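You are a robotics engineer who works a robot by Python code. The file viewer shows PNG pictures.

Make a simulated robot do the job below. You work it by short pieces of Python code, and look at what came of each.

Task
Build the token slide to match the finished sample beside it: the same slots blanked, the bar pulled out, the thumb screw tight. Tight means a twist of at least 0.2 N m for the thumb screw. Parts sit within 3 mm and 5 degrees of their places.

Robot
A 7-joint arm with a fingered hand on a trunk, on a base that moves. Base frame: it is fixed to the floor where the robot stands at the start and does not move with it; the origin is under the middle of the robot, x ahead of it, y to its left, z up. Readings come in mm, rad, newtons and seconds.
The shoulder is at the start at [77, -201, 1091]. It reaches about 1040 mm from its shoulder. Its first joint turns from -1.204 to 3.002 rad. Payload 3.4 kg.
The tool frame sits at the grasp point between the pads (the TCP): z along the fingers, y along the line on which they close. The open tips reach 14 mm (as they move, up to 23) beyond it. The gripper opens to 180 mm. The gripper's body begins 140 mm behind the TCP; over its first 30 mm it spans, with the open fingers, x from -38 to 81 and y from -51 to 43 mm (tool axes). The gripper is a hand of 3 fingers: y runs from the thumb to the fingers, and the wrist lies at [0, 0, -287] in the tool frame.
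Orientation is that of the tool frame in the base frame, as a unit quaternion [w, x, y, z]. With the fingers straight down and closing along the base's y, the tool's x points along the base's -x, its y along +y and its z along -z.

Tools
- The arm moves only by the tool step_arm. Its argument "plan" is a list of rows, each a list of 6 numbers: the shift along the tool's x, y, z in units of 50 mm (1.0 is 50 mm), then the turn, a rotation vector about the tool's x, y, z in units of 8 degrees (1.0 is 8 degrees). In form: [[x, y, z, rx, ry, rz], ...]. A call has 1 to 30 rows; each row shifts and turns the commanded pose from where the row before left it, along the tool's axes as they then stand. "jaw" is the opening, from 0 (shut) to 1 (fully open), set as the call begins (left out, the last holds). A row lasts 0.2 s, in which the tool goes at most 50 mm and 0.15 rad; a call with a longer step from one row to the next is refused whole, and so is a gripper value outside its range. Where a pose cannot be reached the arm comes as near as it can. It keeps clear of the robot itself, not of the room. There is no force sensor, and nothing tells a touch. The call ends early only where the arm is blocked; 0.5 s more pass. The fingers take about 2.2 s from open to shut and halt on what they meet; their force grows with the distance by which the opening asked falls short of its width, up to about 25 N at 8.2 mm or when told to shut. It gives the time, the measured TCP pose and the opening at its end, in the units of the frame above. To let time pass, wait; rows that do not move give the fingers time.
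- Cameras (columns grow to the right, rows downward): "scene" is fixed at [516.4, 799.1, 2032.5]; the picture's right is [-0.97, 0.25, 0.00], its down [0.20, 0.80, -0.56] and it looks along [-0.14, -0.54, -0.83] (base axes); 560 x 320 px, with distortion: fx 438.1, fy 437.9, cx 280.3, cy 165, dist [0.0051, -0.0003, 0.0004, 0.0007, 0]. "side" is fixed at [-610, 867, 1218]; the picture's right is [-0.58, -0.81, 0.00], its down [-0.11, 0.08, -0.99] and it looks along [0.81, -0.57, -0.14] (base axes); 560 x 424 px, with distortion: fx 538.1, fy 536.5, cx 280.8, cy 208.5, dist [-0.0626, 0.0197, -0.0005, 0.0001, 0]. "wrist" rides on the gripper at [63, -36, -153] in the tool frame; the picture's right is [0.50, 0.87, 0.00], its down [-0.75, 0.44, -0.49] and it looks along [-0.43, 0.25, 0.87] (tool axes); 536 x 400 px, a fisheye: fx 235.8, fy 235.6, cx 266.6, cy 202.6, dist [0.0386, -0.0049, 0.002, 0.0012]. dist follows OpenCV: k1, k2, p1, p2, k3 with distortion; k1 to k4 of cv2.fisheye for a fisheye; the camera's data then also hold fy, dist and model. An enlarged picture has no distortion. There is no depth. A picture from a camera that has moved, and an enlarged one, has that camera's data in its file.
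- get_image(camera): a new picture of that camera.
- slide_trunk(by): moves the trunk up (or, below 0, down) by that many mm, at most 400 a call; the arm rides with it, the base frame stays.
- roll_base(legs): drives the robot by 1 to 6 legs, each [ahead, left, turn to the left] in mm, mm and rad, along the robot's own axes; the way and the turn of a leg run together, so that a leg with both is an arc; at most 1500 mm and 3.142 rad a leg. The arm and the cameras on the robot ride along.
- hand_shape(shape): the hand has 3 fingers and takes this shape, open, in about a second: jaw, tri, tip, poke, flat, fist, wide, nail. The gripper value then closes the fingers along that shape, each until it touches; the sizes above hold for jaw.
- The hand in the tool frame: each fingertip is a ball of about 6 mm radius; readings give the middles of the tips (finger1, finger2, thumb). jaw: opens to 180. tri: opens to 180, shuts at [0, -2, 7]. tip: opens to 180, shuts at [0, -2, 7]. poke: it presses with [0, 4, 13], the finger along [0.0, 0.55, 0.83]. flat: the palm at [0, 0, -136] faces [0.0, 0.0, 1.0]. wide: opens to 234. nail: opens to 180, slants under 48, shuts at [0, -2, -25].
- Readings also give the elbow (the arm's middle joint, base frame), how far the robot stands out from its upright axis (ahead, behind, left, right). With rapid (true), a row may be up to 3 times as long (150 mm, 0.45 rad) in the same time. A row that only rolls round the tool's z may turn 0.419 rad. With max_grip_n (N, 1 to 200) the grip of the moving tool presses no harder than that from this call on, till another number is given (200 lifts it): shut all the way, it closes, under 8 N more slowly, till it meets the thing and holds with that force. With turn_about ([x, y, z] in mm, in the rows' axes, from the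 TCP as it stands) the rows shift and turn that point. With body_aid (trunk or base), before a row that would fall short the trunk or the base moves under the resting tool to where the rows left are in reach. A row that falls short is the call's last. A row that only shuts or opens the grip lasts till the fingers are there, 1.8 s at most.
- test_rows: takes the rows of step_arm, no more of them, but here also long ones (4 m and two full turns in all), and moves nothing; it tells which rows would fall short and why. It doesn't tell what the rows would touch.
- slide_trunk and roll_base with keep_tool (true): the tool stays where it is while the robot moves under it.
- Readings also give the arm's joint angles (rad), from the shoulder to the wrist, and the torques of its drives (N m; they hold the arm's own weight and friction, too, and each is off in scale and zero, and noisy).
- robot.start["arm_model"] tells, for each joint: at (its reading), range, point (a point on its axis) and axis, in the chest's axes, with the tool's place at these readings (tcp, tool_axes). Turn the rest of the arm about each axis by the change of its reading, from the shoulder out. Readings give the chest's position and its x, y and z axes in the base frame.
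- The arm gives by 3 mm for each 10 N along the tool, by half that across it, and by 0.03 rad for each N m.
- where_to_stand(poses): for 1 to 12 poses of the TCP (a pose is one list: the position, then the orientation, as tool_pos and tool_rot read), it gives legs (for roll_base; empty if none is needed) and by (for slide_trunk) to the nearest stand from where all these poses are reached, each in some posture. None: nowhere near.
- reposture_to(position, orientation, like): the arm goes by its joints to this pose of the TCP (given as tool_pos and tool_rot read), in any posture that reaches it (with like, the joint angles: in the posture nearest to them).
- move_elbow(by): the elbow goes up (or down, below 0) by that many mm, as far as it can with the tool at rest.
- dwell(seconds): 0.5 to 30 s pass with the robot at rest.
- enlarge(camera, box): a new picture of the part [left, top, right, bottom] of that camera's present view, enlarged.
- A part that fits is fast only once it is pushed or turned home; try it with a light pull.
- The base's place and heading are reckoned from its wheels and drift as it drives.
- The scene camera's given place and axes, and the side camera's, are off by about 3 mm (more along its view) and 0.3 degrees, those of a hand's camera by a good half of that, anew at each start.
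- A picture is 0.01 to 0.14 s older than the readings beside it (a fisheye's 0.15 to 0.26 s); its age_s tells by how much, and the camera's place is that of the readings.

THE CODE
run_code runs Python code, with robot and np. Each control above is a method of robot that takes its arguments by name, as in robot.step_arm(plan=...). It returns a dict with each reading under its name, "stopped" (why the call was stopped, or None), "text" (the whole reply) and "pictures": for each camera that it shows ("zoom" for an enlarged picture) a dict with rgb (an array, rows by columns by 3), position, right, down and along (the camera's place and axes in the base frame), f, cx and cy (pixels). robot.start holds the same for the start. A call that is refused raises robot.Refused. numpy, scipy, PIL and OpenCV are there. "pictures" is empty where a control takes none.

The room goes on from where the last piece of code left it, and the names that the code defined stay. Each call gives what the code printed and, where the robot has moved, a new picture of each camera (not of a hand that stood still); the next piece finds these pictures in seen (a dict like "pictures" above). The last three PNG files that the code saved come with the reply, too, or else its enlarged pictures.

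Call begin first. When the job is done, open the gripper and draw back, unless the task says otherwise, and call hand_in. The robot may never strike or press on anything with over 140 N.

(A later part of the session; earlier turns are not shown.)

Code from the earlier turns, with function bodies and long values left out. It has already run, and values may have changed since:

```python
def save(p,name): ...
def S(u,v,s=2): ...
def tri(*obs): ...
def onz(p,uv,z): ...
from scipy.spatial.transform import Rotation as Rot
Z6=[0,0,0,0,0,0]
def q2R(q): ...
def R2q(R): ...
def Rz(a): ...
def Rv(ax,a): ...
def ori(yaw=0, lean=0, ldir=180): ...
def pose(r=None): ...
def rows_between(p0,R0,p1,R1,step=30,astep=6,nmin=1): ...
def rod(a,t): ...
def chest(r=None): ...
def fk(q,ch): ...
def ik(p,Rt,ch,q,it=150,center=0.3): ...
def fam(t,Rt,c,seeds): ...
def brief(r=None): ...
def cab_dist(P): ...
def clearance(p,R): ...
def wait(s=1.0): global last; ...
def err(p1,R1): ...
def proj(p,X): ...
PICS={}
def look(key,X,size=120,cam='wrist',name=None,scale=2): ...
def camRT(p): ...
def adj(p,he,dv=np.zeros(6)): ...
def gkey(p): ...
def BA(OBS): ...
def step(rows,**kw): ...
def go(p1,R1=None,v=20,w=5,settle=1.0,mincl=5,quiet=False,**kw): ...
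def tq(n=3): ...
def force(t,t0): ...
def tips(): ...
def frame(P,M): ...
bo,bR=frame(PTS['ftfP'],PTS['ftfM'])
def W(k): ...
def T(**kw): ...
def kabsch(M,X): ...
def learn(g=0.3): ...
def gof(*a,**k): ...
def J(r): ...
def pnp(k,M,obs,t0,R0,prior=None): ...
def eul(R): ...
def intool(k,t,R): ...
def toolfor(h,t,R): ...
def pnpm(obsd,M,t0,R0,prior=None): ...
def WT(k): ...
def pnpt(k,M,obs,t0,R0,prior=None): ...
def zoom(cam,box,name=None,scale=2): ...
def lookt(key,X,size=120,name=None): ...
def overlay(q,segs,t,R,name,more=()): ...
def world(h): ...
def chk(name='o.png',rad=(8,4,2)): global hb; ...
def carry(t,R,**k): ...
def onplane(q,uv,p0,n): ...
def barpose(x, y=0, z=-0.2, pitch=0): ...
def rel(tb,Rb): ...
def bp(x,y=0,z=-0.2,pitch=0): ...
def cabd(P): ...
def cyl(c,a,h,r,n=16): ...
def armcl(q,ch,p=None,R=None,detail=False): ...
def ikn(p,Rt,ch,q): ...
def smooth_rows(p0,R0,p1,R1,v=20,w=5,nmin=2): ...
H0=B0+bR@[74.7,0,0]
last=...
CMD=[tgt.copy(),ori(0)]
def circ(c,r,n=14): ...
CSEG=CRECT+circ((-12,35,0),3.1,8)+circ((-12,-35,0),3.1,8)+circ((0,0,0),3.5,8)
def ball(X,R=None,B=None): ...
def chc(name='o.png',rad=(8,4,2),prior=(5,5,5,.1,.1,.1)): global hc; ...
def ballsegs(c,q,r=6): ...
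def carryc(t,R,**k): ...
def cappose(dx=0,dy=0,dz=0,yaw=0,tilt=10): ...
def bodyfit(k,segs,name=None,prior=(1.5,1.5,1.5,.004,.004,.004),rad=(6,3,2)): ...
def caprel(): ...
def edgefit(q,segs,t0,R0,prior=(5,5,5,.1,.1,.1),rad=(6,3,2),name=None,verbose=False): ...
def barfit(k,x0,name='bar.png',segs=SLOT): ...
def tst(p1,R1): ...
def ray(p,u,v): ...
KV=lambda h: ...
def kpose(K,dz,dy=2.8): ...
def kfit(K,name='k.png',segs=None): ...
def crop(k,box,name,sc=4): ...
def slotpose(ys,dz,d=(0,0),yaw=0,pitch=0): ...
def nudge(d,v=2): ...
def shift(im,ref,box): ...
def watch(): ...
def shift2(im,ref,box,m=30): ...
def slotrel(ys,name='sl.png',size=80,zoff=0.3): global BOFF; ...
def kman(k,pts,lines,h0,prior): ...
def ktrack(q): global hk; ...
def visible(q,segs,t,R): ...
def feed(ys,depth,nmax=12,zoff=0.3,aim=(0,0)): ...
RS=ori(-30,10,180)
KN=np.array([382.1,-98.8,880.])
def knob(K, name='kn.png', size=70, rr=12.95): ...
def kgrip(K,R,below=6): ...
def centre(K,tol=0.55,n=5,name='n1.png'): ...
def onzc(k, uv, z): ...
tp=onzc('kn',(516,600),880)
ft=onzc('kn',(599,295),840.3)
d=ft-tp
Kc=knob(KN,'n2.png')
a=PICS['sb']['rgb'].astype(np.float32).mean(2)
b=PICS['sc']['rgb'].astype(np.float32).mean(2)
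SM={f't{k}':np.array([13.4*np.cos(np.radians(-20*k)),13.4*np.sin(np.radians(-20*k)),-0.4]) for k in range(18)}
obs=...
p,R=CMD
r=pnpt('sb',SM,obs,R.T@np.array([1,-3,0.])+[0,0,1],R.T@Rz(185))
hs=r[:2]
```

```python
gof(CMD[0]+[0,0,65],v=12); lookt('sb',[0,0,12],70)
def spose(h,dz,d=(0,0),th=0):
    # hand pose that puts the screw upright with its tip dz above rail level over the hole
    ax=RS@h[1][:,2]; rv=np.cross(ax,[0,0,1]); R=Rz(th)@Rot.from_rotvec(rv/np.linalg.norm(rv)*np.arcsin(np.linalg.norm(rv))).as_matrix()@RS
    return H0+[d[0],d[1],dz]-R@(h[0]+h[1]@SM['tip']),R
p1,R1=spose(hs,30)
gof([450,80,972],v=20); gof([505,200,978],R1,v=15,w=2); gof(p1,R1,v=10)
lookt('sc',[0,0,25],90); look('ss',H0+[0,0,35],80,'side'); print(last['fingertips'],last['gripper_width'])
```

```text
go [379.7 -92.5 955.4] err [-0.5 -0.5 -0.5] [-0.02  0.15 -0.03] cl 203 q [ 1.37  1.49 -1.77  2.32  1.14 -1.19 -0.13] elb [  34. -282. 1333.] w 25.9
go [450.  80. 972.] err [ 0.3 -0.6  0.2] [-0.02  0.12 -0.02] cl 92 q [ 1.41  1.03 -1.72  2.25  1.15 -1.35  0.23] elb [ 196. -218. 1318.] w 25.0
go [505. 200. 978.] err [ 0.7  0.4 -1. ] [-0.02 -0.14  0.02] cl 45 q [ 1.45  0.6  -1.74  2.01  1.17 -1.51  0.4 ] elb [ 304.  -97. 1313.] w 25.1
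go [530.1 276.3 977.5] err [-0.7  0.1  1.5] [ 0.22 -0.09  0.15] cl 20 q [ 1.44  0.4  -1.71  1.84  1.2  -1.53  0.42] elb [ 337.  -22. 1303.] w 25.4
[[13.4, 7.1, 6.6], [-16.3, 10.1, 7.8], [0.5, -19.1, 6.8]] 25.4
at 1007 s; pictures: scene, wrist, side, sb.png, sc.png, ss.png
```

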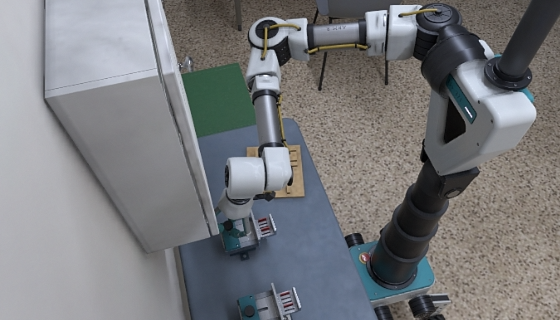

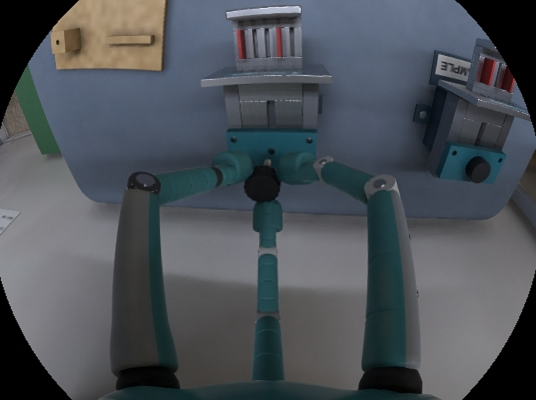

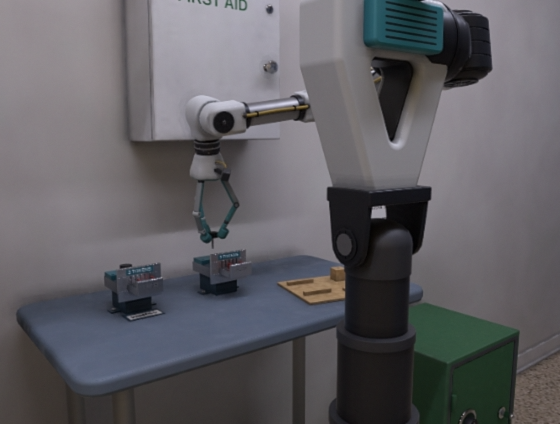

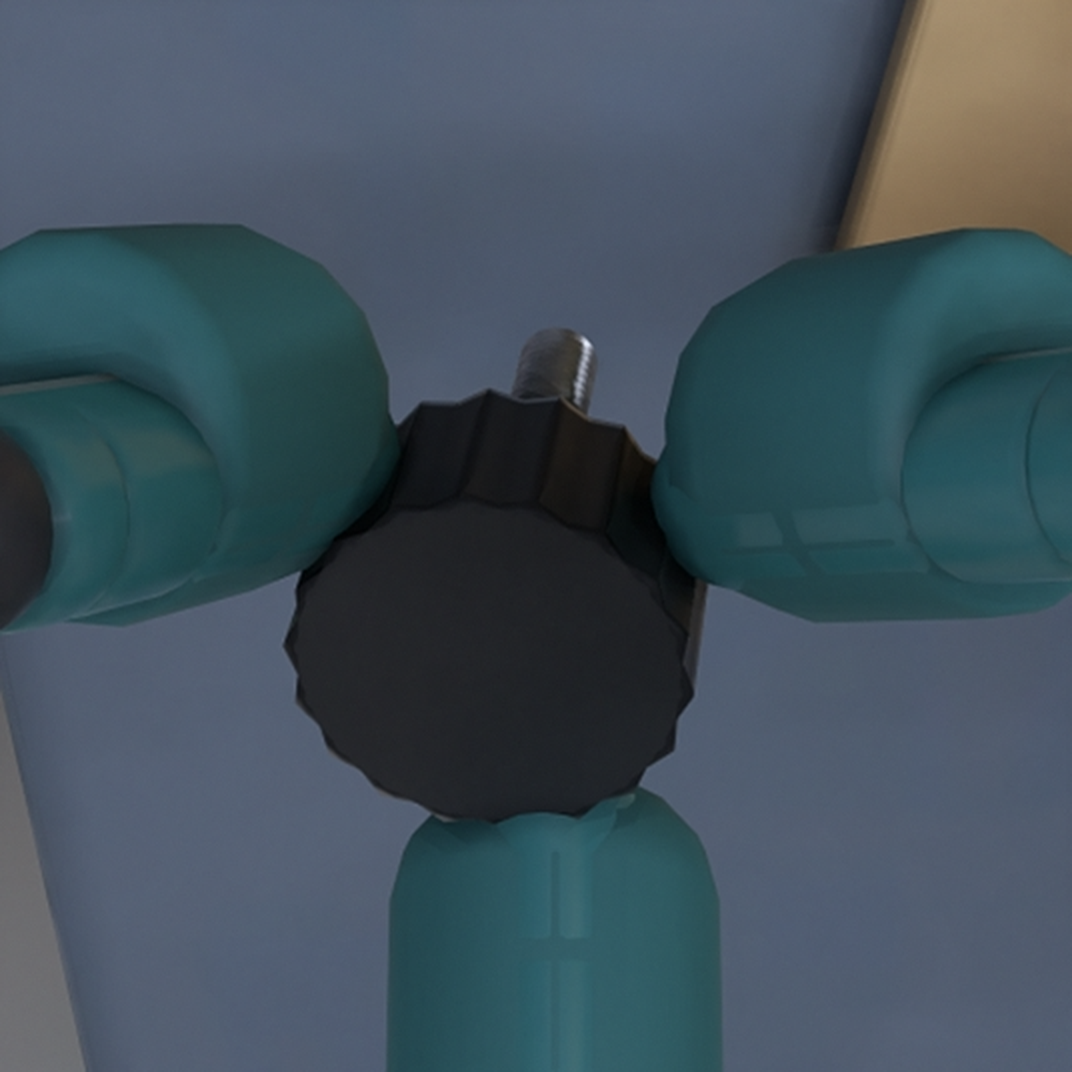

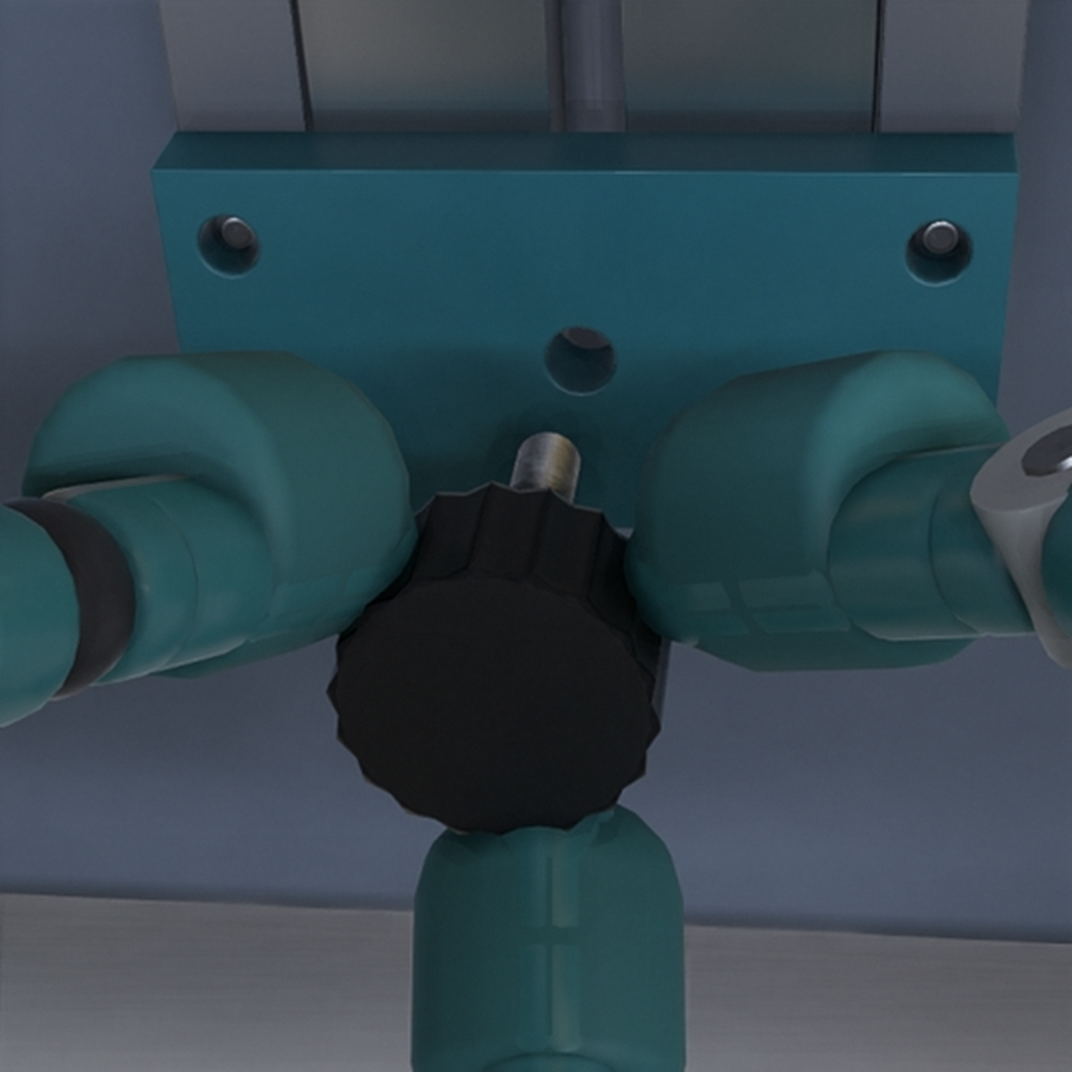

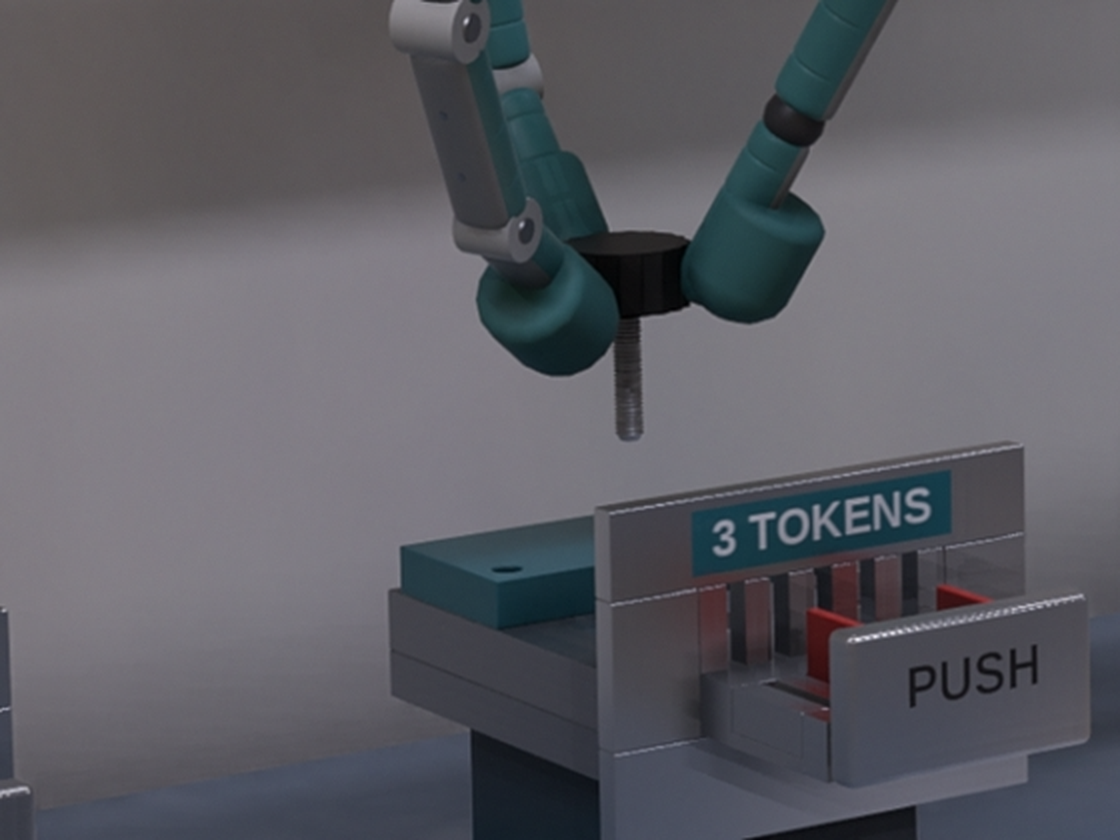

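```python
obs={'t14':(327,692),'t13':(337,738),'t12':(363,777),'t11':(403,809),'t10':(452,829),'t5':(661,728),'t6':(646,773),'t15':(336,645),'t0':(469,566),'t1':(529,571),'t2':(586,595),'b0':(492,482),'b1':(551,488),'b2':(603,512),'b17':(436,492),'tip':(548,462)}
r=pnpt('sc',SM,obs,hs[0],hs[1]); hs=r[:2]; p,R=CMD; print(hs[0].round(2),r[2],'axis world',(R@hs[1][:,2]).round(3),'tip',(hs[0]+hs[1]@SM['tip']).round(2))
CS2=[((-20,-41,0),(-20,41,0)),((-19.5,-41.6,0),(-2,-41.6,0)),((-19.5,41.6,0),(5,41.6,0))]+CSEG[4:20]
HOFF=np.zeros(3)
def caphole(k='sc',name='cp.png',hole=True):
    global HOFF
    q=WT(k); p,R=CMD; sg=CS2+(CSEG[20:] if hole else [])
    h=edgefit(q,sg,R.T@(H0+HOFF+[0,0,10]-p),R.T@bR,prior=(2,2,1,.005,.005,.02),rad=(10,5,2))
    tp=hs[0]+hs[1]@SM['tip']
    ring=[(np.array([3*np.cos(a),3*np.sin(a),-39.7]),np.array([3*np.cos(a+.4),3*np.sin(a+.4),-39.7])) for a in np.arange(0,6.28,.4)]
    overlay(q,sg,h[0],h[1],name,more=[(ring,hs[0],hs[1],(0,255,0))])
    HOFF=p+R@h[0]-H0-[0,0,10]; c=R@(tp-h[0]); print('cap fit',h[2],'HOFF',HOFF.round(2),'tip - hole (world)',c.round(2),'cap yaw',eul(bR.T@R@h[1])); return c,h
c,h=caphole()
for uv,y in (((236,232),-35),((940,236),35)):
    o,d=ray(WT('sc'),*S(*uv)); o=h[1].T@(o-h[0]); d=h[1].T@d; print('pin in cap frame',(o+d*(-3.7-o[2])/d[2]).round(2))
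```

```text
[-4.35 -2.38  0.91] 0.8483406715753808 axis world [-0.005  0.009  1.   ] tip [ 3.89 -1.84 39.74]
cap fit (0.13, 0.84) HOFF [-0.16  0.61 -0.26] tip - hole (world) [-0.27 -0.82 20.64] cap yaw [-0.03 -0.01  0.03]
pin in cap frame [-11.86 -34.95  -3.7 ]
pin in cap frame [-12.05  35.01  -3.7 ]
at 1007 s; pictures: cp.png
```

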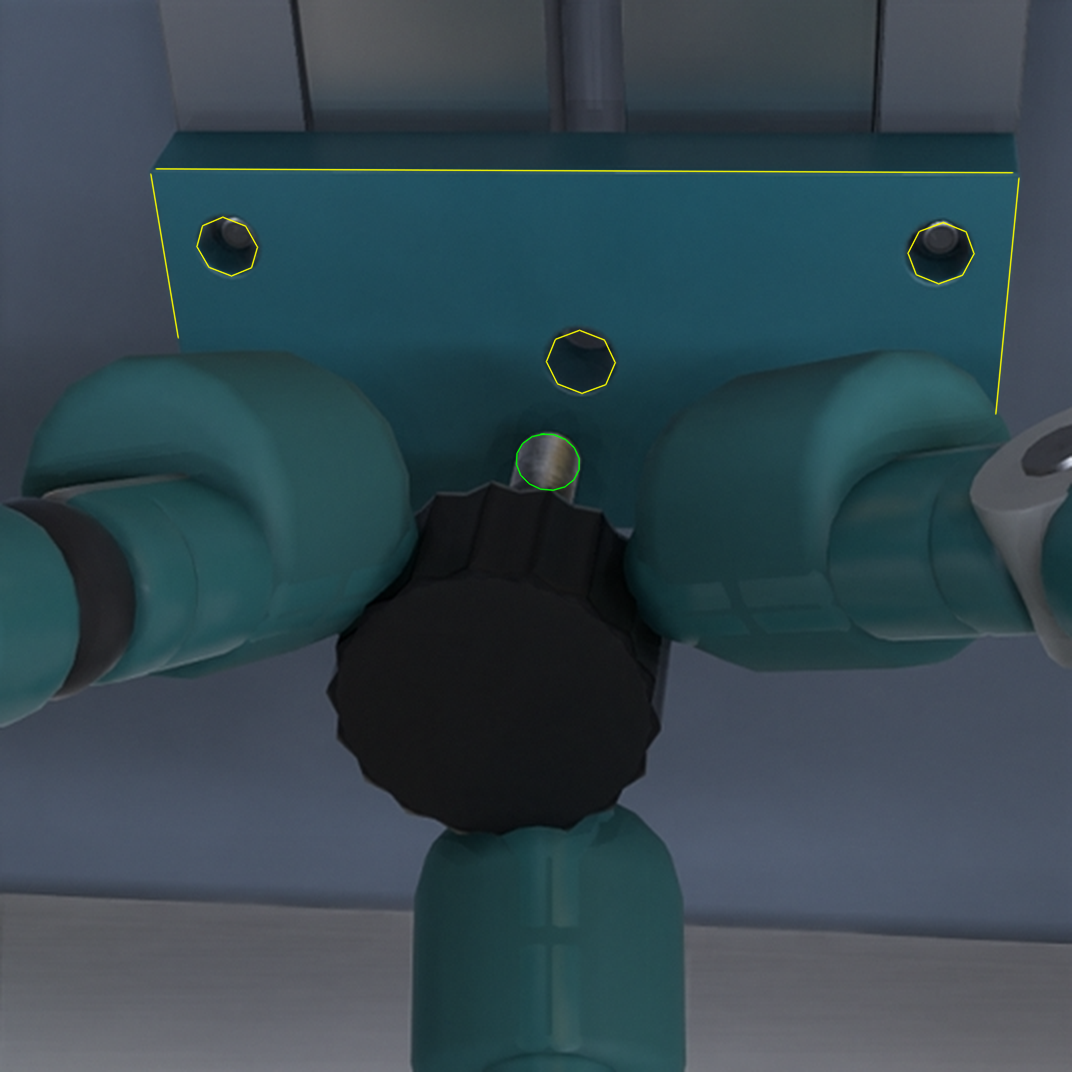

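```python
go(*spose(hs,15,HOFF),v=6,w=1)
for i in range(6):
    lookt('sc',[0,0,32],90); c,h=caphole(hole=False)
    if c[2]<2 and np.hypot(c[0],c[1])<0.35: break
    go(CMD[0]-[0.6*c[0],0.6*c[1],min(2.5,max(0,c[2]-1.4))],v=1.5,quiet=True)
lookt('sd',[0,0,35],40); look('ss',H0+[0,0,35],80,'side'); t0=tq(4)
```

```text
go [530.4 276.8 962.7] err [ 0.4 -1.   1.8] [ 0.1  -0.12 -0.03] cl 21 q [ 1.43  0.4  -1.73  1.82  1.2  -1.49  0.41] elb [ 335.  -23. 1300.] w 25.4
cap fit (0.13, 0.83) HOFF [-0.37  0.63 -0.58] tip - hole (world) [ 0.21 -0.02  5.58] cap yaw [-0.    0.02  0.02]
cap fit (0.12, 0.78) HOFF [-0.5   0.23 -0.2 ] tip - hole (world) [0.22 0.39 2.7 ] cap yaw [ 0.05  0.06 -0.01]
cap fit (0.21, 0.76) HOFF [-0.04  0.47 -0.87] tip - hole (world) [-0.38 -0.09  2.08] cap yaw [0.06 0.04 0.  ]
cap fit (0.22, 0.75) HOFF [ 0.44 -0.2  -0.97] tip - hole (world) [-0.63  0.63  1.49] cap yaw [ 0.01  0.05 -0.01]
cap fit (0.16, 0.74) HOFF [ 0.2  -0.11 -0.15] tip - hole (world) [-0.02  0.17  0.58] cap yaw [ 0.01  0.07 -0.06]
at 1019 s; pictures: scene, wrist, side, cp.png, sd.png, ss.png
```

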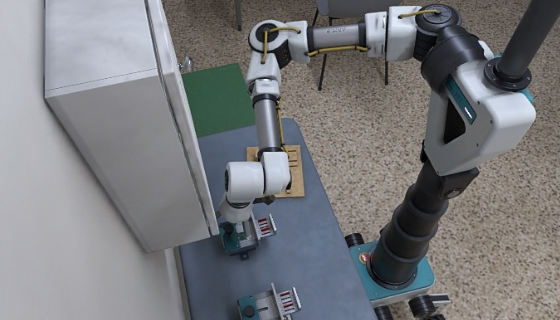

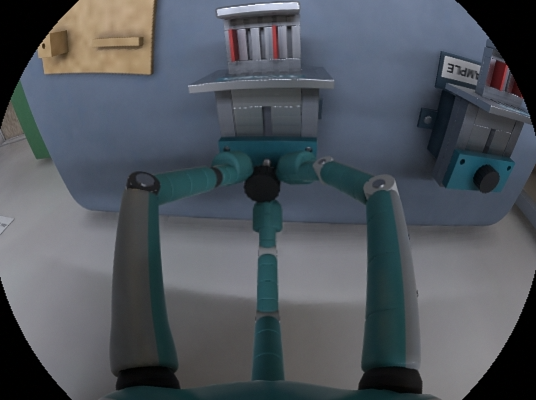

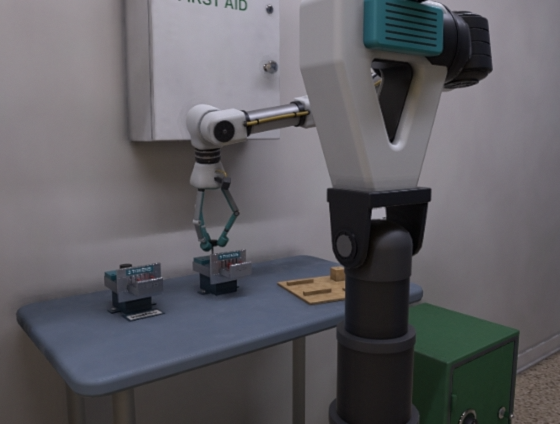

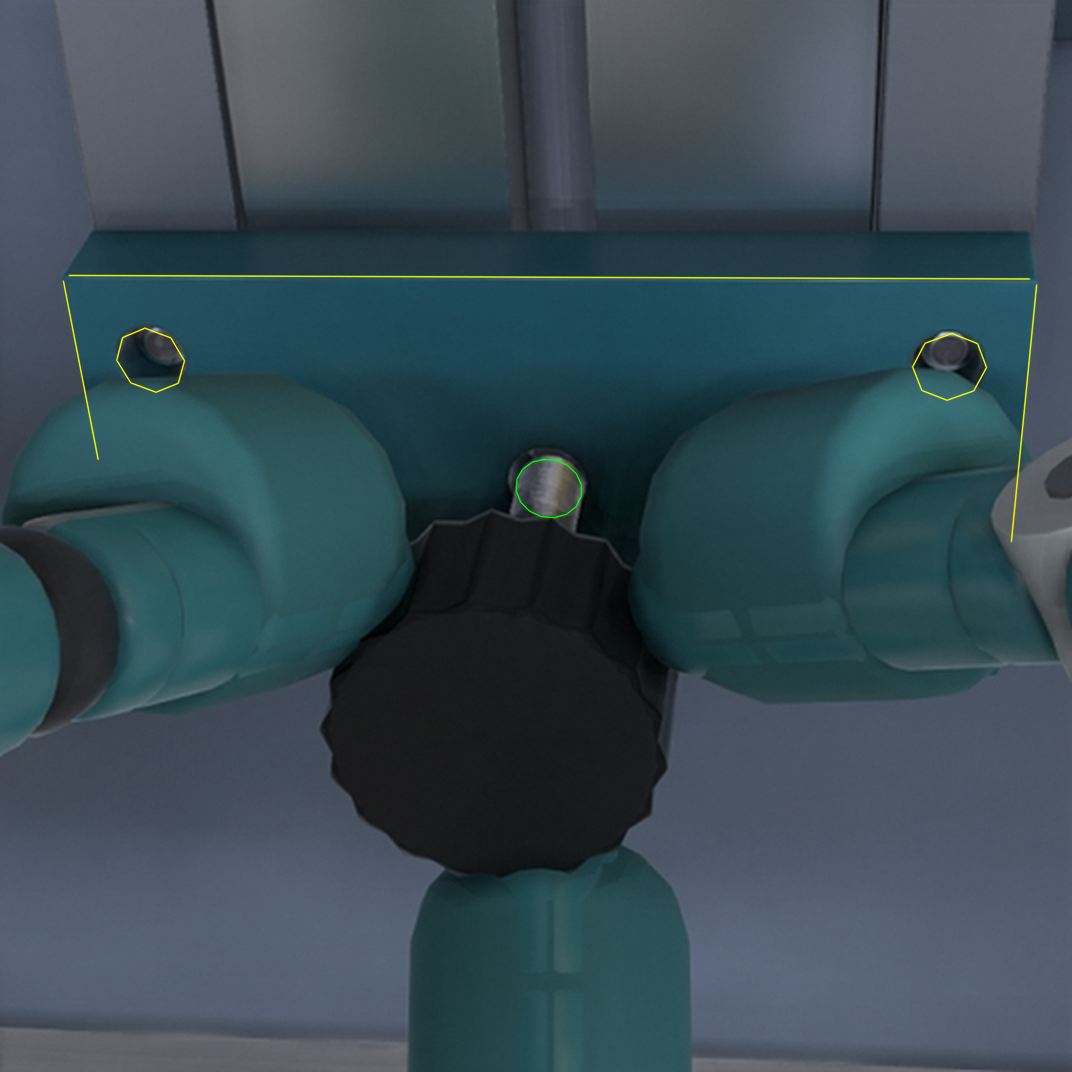

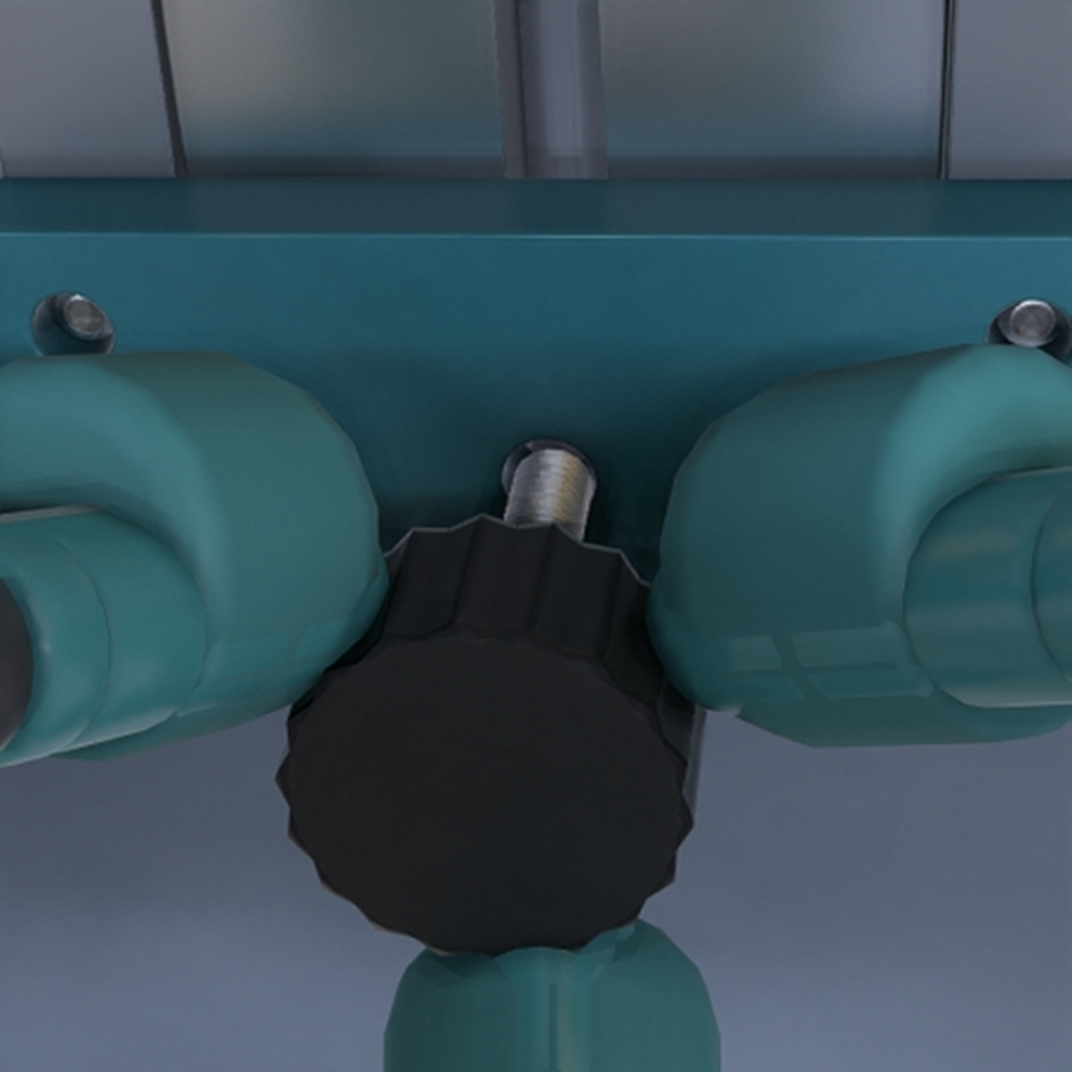

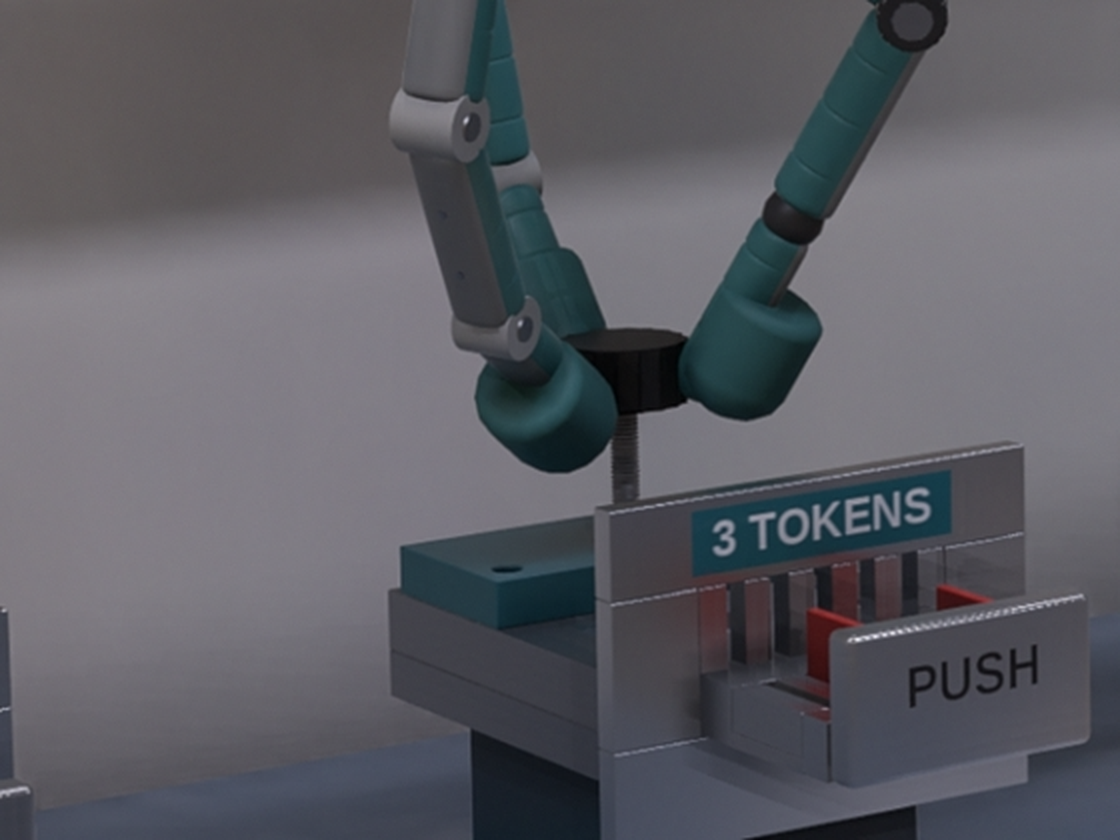

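```python
def tipz(): return (CMD[0]+CMD[1]@(hs[0]+hs[1]@SM['tip'])-H0-HOFF0)[2]
HOFF0=np.array([0,0,-0.4])
def down(steps,lim=3):
    for dz in steps:
        lookt('sc',[0,0,22],95); c,h=caphole(hole=False)
        go(CMD[0]-[0.5*c[0],0.5*c[1],dz],v=1.5,quiet=True)
        f=force(tq(2),t0); print('   tip z',round(tipz(),1),'F',f.round(1),last['gripper_width'])
        if f[2]>lim: return False
    return True
CS2=[((-20,-41,0),(-20,41,0)),((-19.5,-41.6,0),(-12,-41.6,0)),((-19.5,41.6,0),(-12,41.6,0)),((-20,-41,-9.9),(-20,41,-9.9))]
down([1.5,1.5,2.5,3,1.5,1.5])
look('ss',H0+[0,0,35],80,'side'); lookt('sd',[0,0,20],70)
```

```text
cap fit (0.25, 0.97) HOFF [ 0.25 -0.24 -0.01] tip - hole (world) [-0.06  0.3   0.45] cap yaw [-0.05 -0.4  -0.03]
   tip z 9.3 F [-0.   0.   0.2] 24.1
cap fit (0.26, 0.97) HOFF [-0.09  0.36 -0.26] tip - hole (world) [ 0.31 -0.45 -0.8 ] cap yaw [ 0.01 -0.39 -0.03]
   tip z 7.8 F [0.  0.1 0.1] 24.1
cap fit (0.25, 0.94) HOFF [ 0.06 -0.15 -0.33] tip - hole (world) [ 0.01  0.29 -2.23] cap yaw [-0.02 -0.38 -0.02]
   tip z 5.3 F [-0.1 -0.2  0.2] 26.5
cap fit (0.26, 0.94) HOFF [ 0.27 -0.62 -0.04] tip - hole (world) [-0.21  0.61 -5.02] cap yaw [-0.02 -0.35 -0.04]
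   tip z 2.3 F [-0.   0.   0.2] 24.2
cap fit (0.26, 0.93) HOFF [-0.17 -0.25  0.33] tip - hole (world) [ 0.33 -0.06 -8.4 ] cap yaw [-0.01 -0.36 -0.05]
   tip z 0.8 F [-0.3 -0.   0.2] 24.2
cap fit (0.22, 0.96) HOFF [-0.56 -0.4   0.07] tip - hole (world) [ 0.55  0.12 -9.64] cap yaw [ 0.   -0.37 -0.03]
   tip z -0.7 F [-0.1 -0.1  0.5] 24.3
at 1036 s; pictures: scene, wrist, side, cp.png, ss.png, sd.png
```

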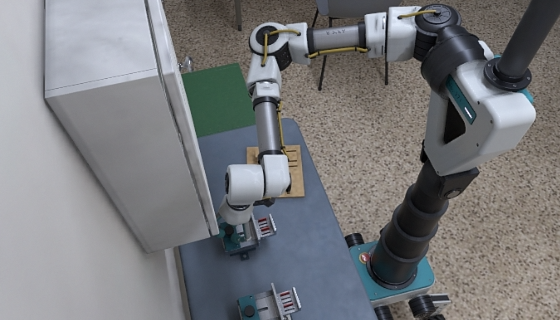

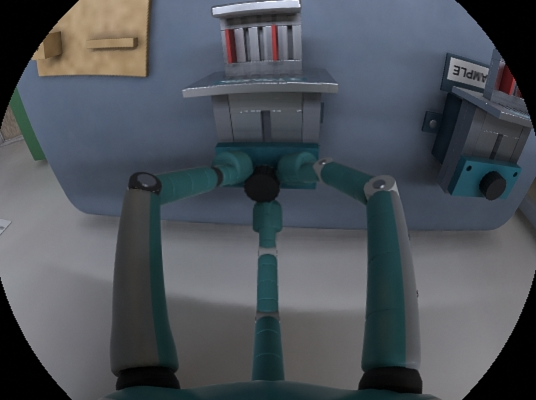

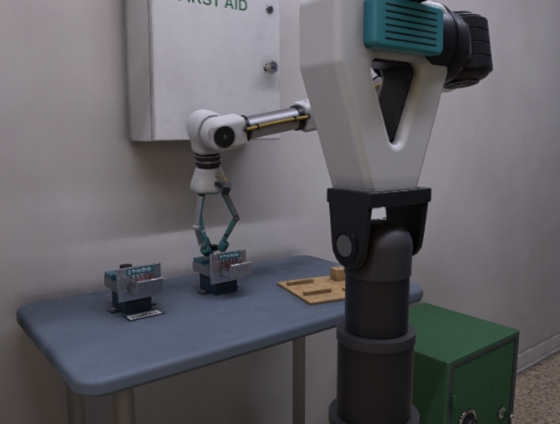

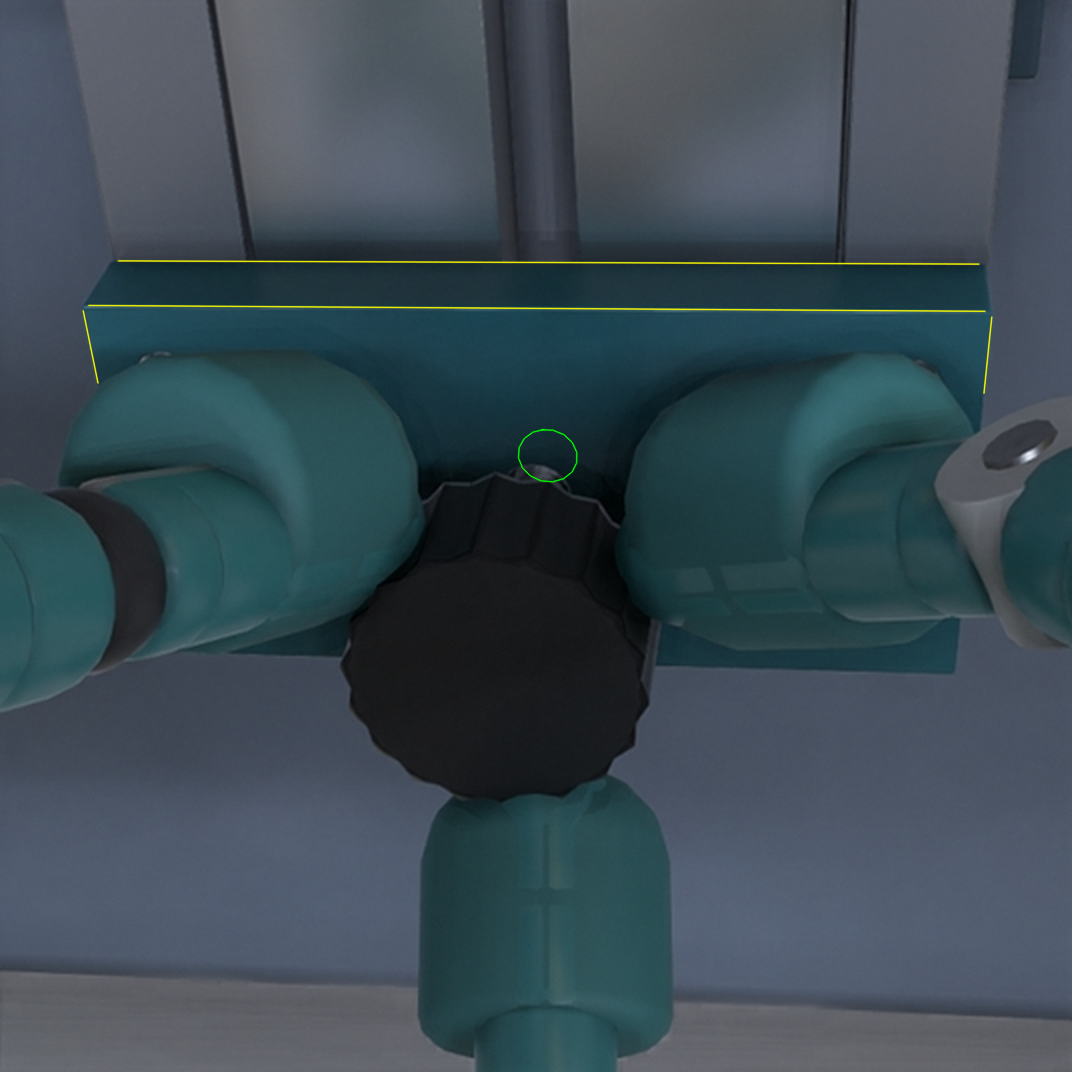

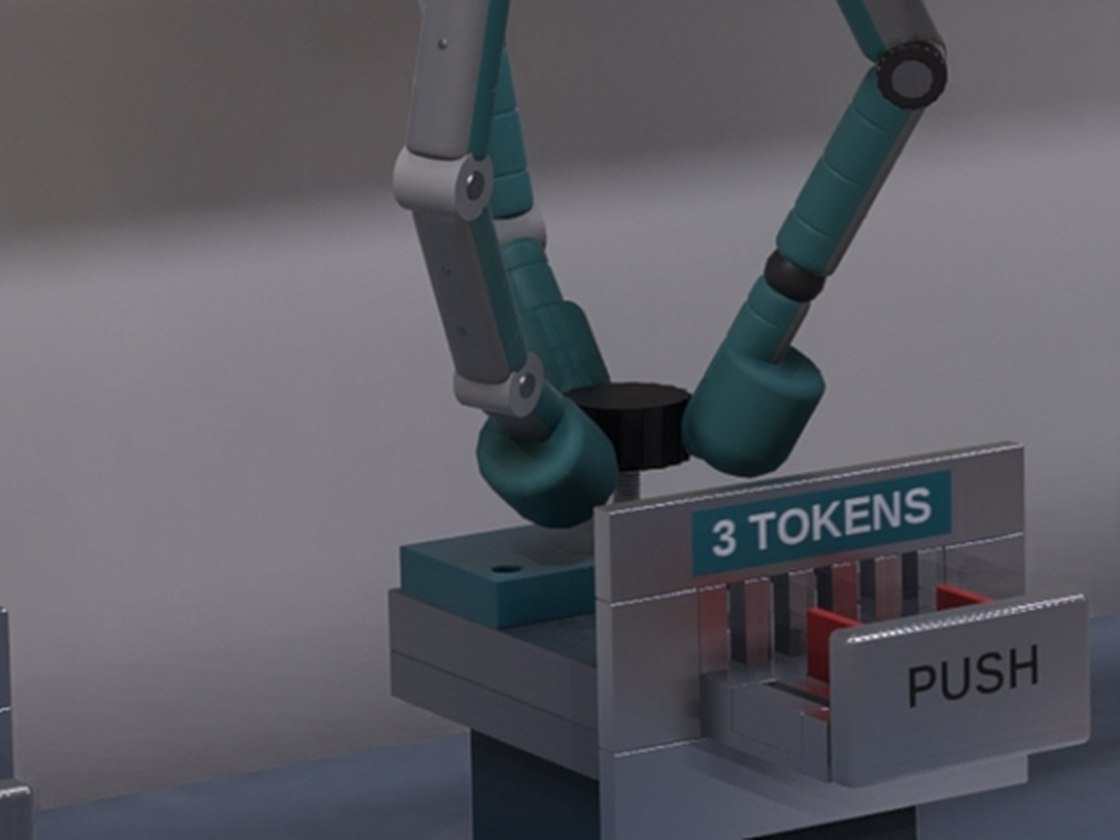

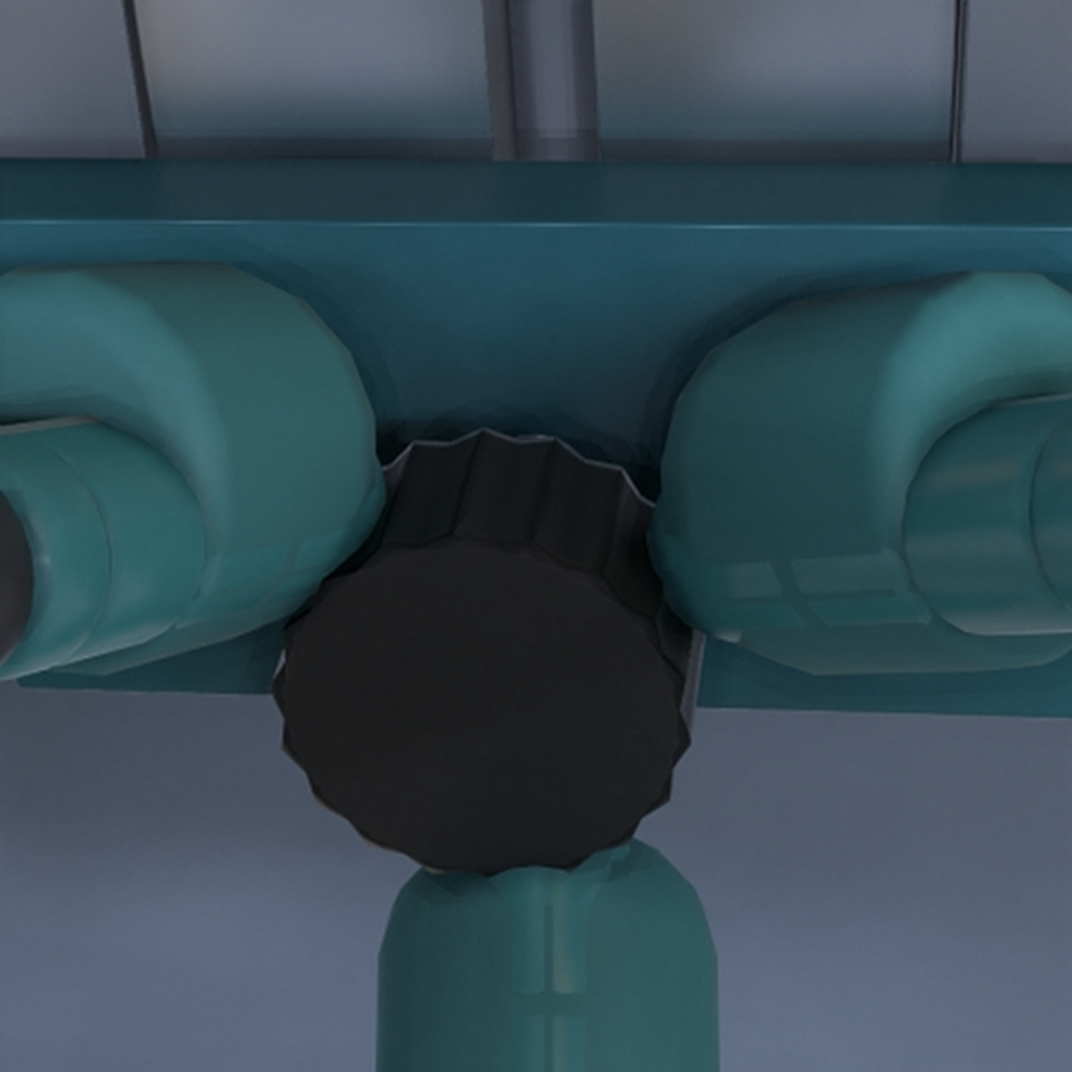

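```python
down([1.5,2.5,3,2.5,1.2,1.2,1,1],lim=2.5)
look('ss',H0+[0,0,35],80,'side'); lookt('sd',[0,0,20],70); print(last['fingertips'])
```

```text
cap fit (0.3, 0.92) HOFF [-0.01  0.03 -0.18] tip - hole (world) [ -0.27  -0.37 -10.89] cap yaw [ 0.   -0.42 -0.03]
   tip z -2.2 F [0.1 0.  0.1] 26.3
cap fit (0.22, 0.98) HOFF [ 0.03 -0.01 -0.12] tip - hole (world) [ -0.18  -0.15 -12.44] cap yaw [-0.   -0.34 -0.03]
   tip z -4.7 F [ 0.1 -0.  -0. ] 24.5
cap fit (0.25, 0.95) HOFF [-0.3   0.56 -0.54] tip - hole (world) [  0.24  -0.64 -14.52] cap yaw [ 0.   -0.38 -0.03]
   tip z -7.7 F [ 0.1 -0.   0.2] 26.7
cap fit (0.33, 0.84) HOFF [-0.15  0.79 -1.05] tip - hole (world) [ -0.02  -0.54 -17.02] cap yaw [-0.02 -0.22  0.01]
   tip z -10.2 F [0.  0.  0.3] 27.5
cap fit (0.37, 0.75) HOFF [ 0.1   0.36 -0.36] tip - hole (world) [ -0.27   0.15 -20.21] cap yaw [-0.02 -0.19 -0.03]
   tip z -11.4 F [-0.   0.7  0.2] 27.6
cap fit (0.36, 0.83) HOFF [ 0.48  0.5  -1.03] tip - hole (world) [ -0.51  -0.06 -20.74] cap yaw [-0.   -0.26 -0.  ]
   tip z -12.6 F [-1.1  1.  -0.5] 27.0
cap fit (0.26, 0.73) HOFF [ 0.42  0.27 -0.47] tip - hole (world) [ -0.2   0.2 -22.5] cap yaw [-0.04 -0.21 -0.03]
   tip z -13.6 F [-1.1  1.  -0.5] 27.0
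cap fit (0.23, 0.72) HOFF [ 0.34  0.25 -1.13] tip - hole (world) [ -0.02   0.12 -22.83] cap yaw [-0.03 -0.25  0.  ]
   tip z -14.6 F [-1.1  1.4  2.9] 25.8
[[11.6, 6.8, 5.9], [-15.7, 8.8, 7.2], [-0.3, -20.0, 7.5]]
at 1059 s; pictures: scene, wrist, side, cp.png, ss.png, sd.png
```

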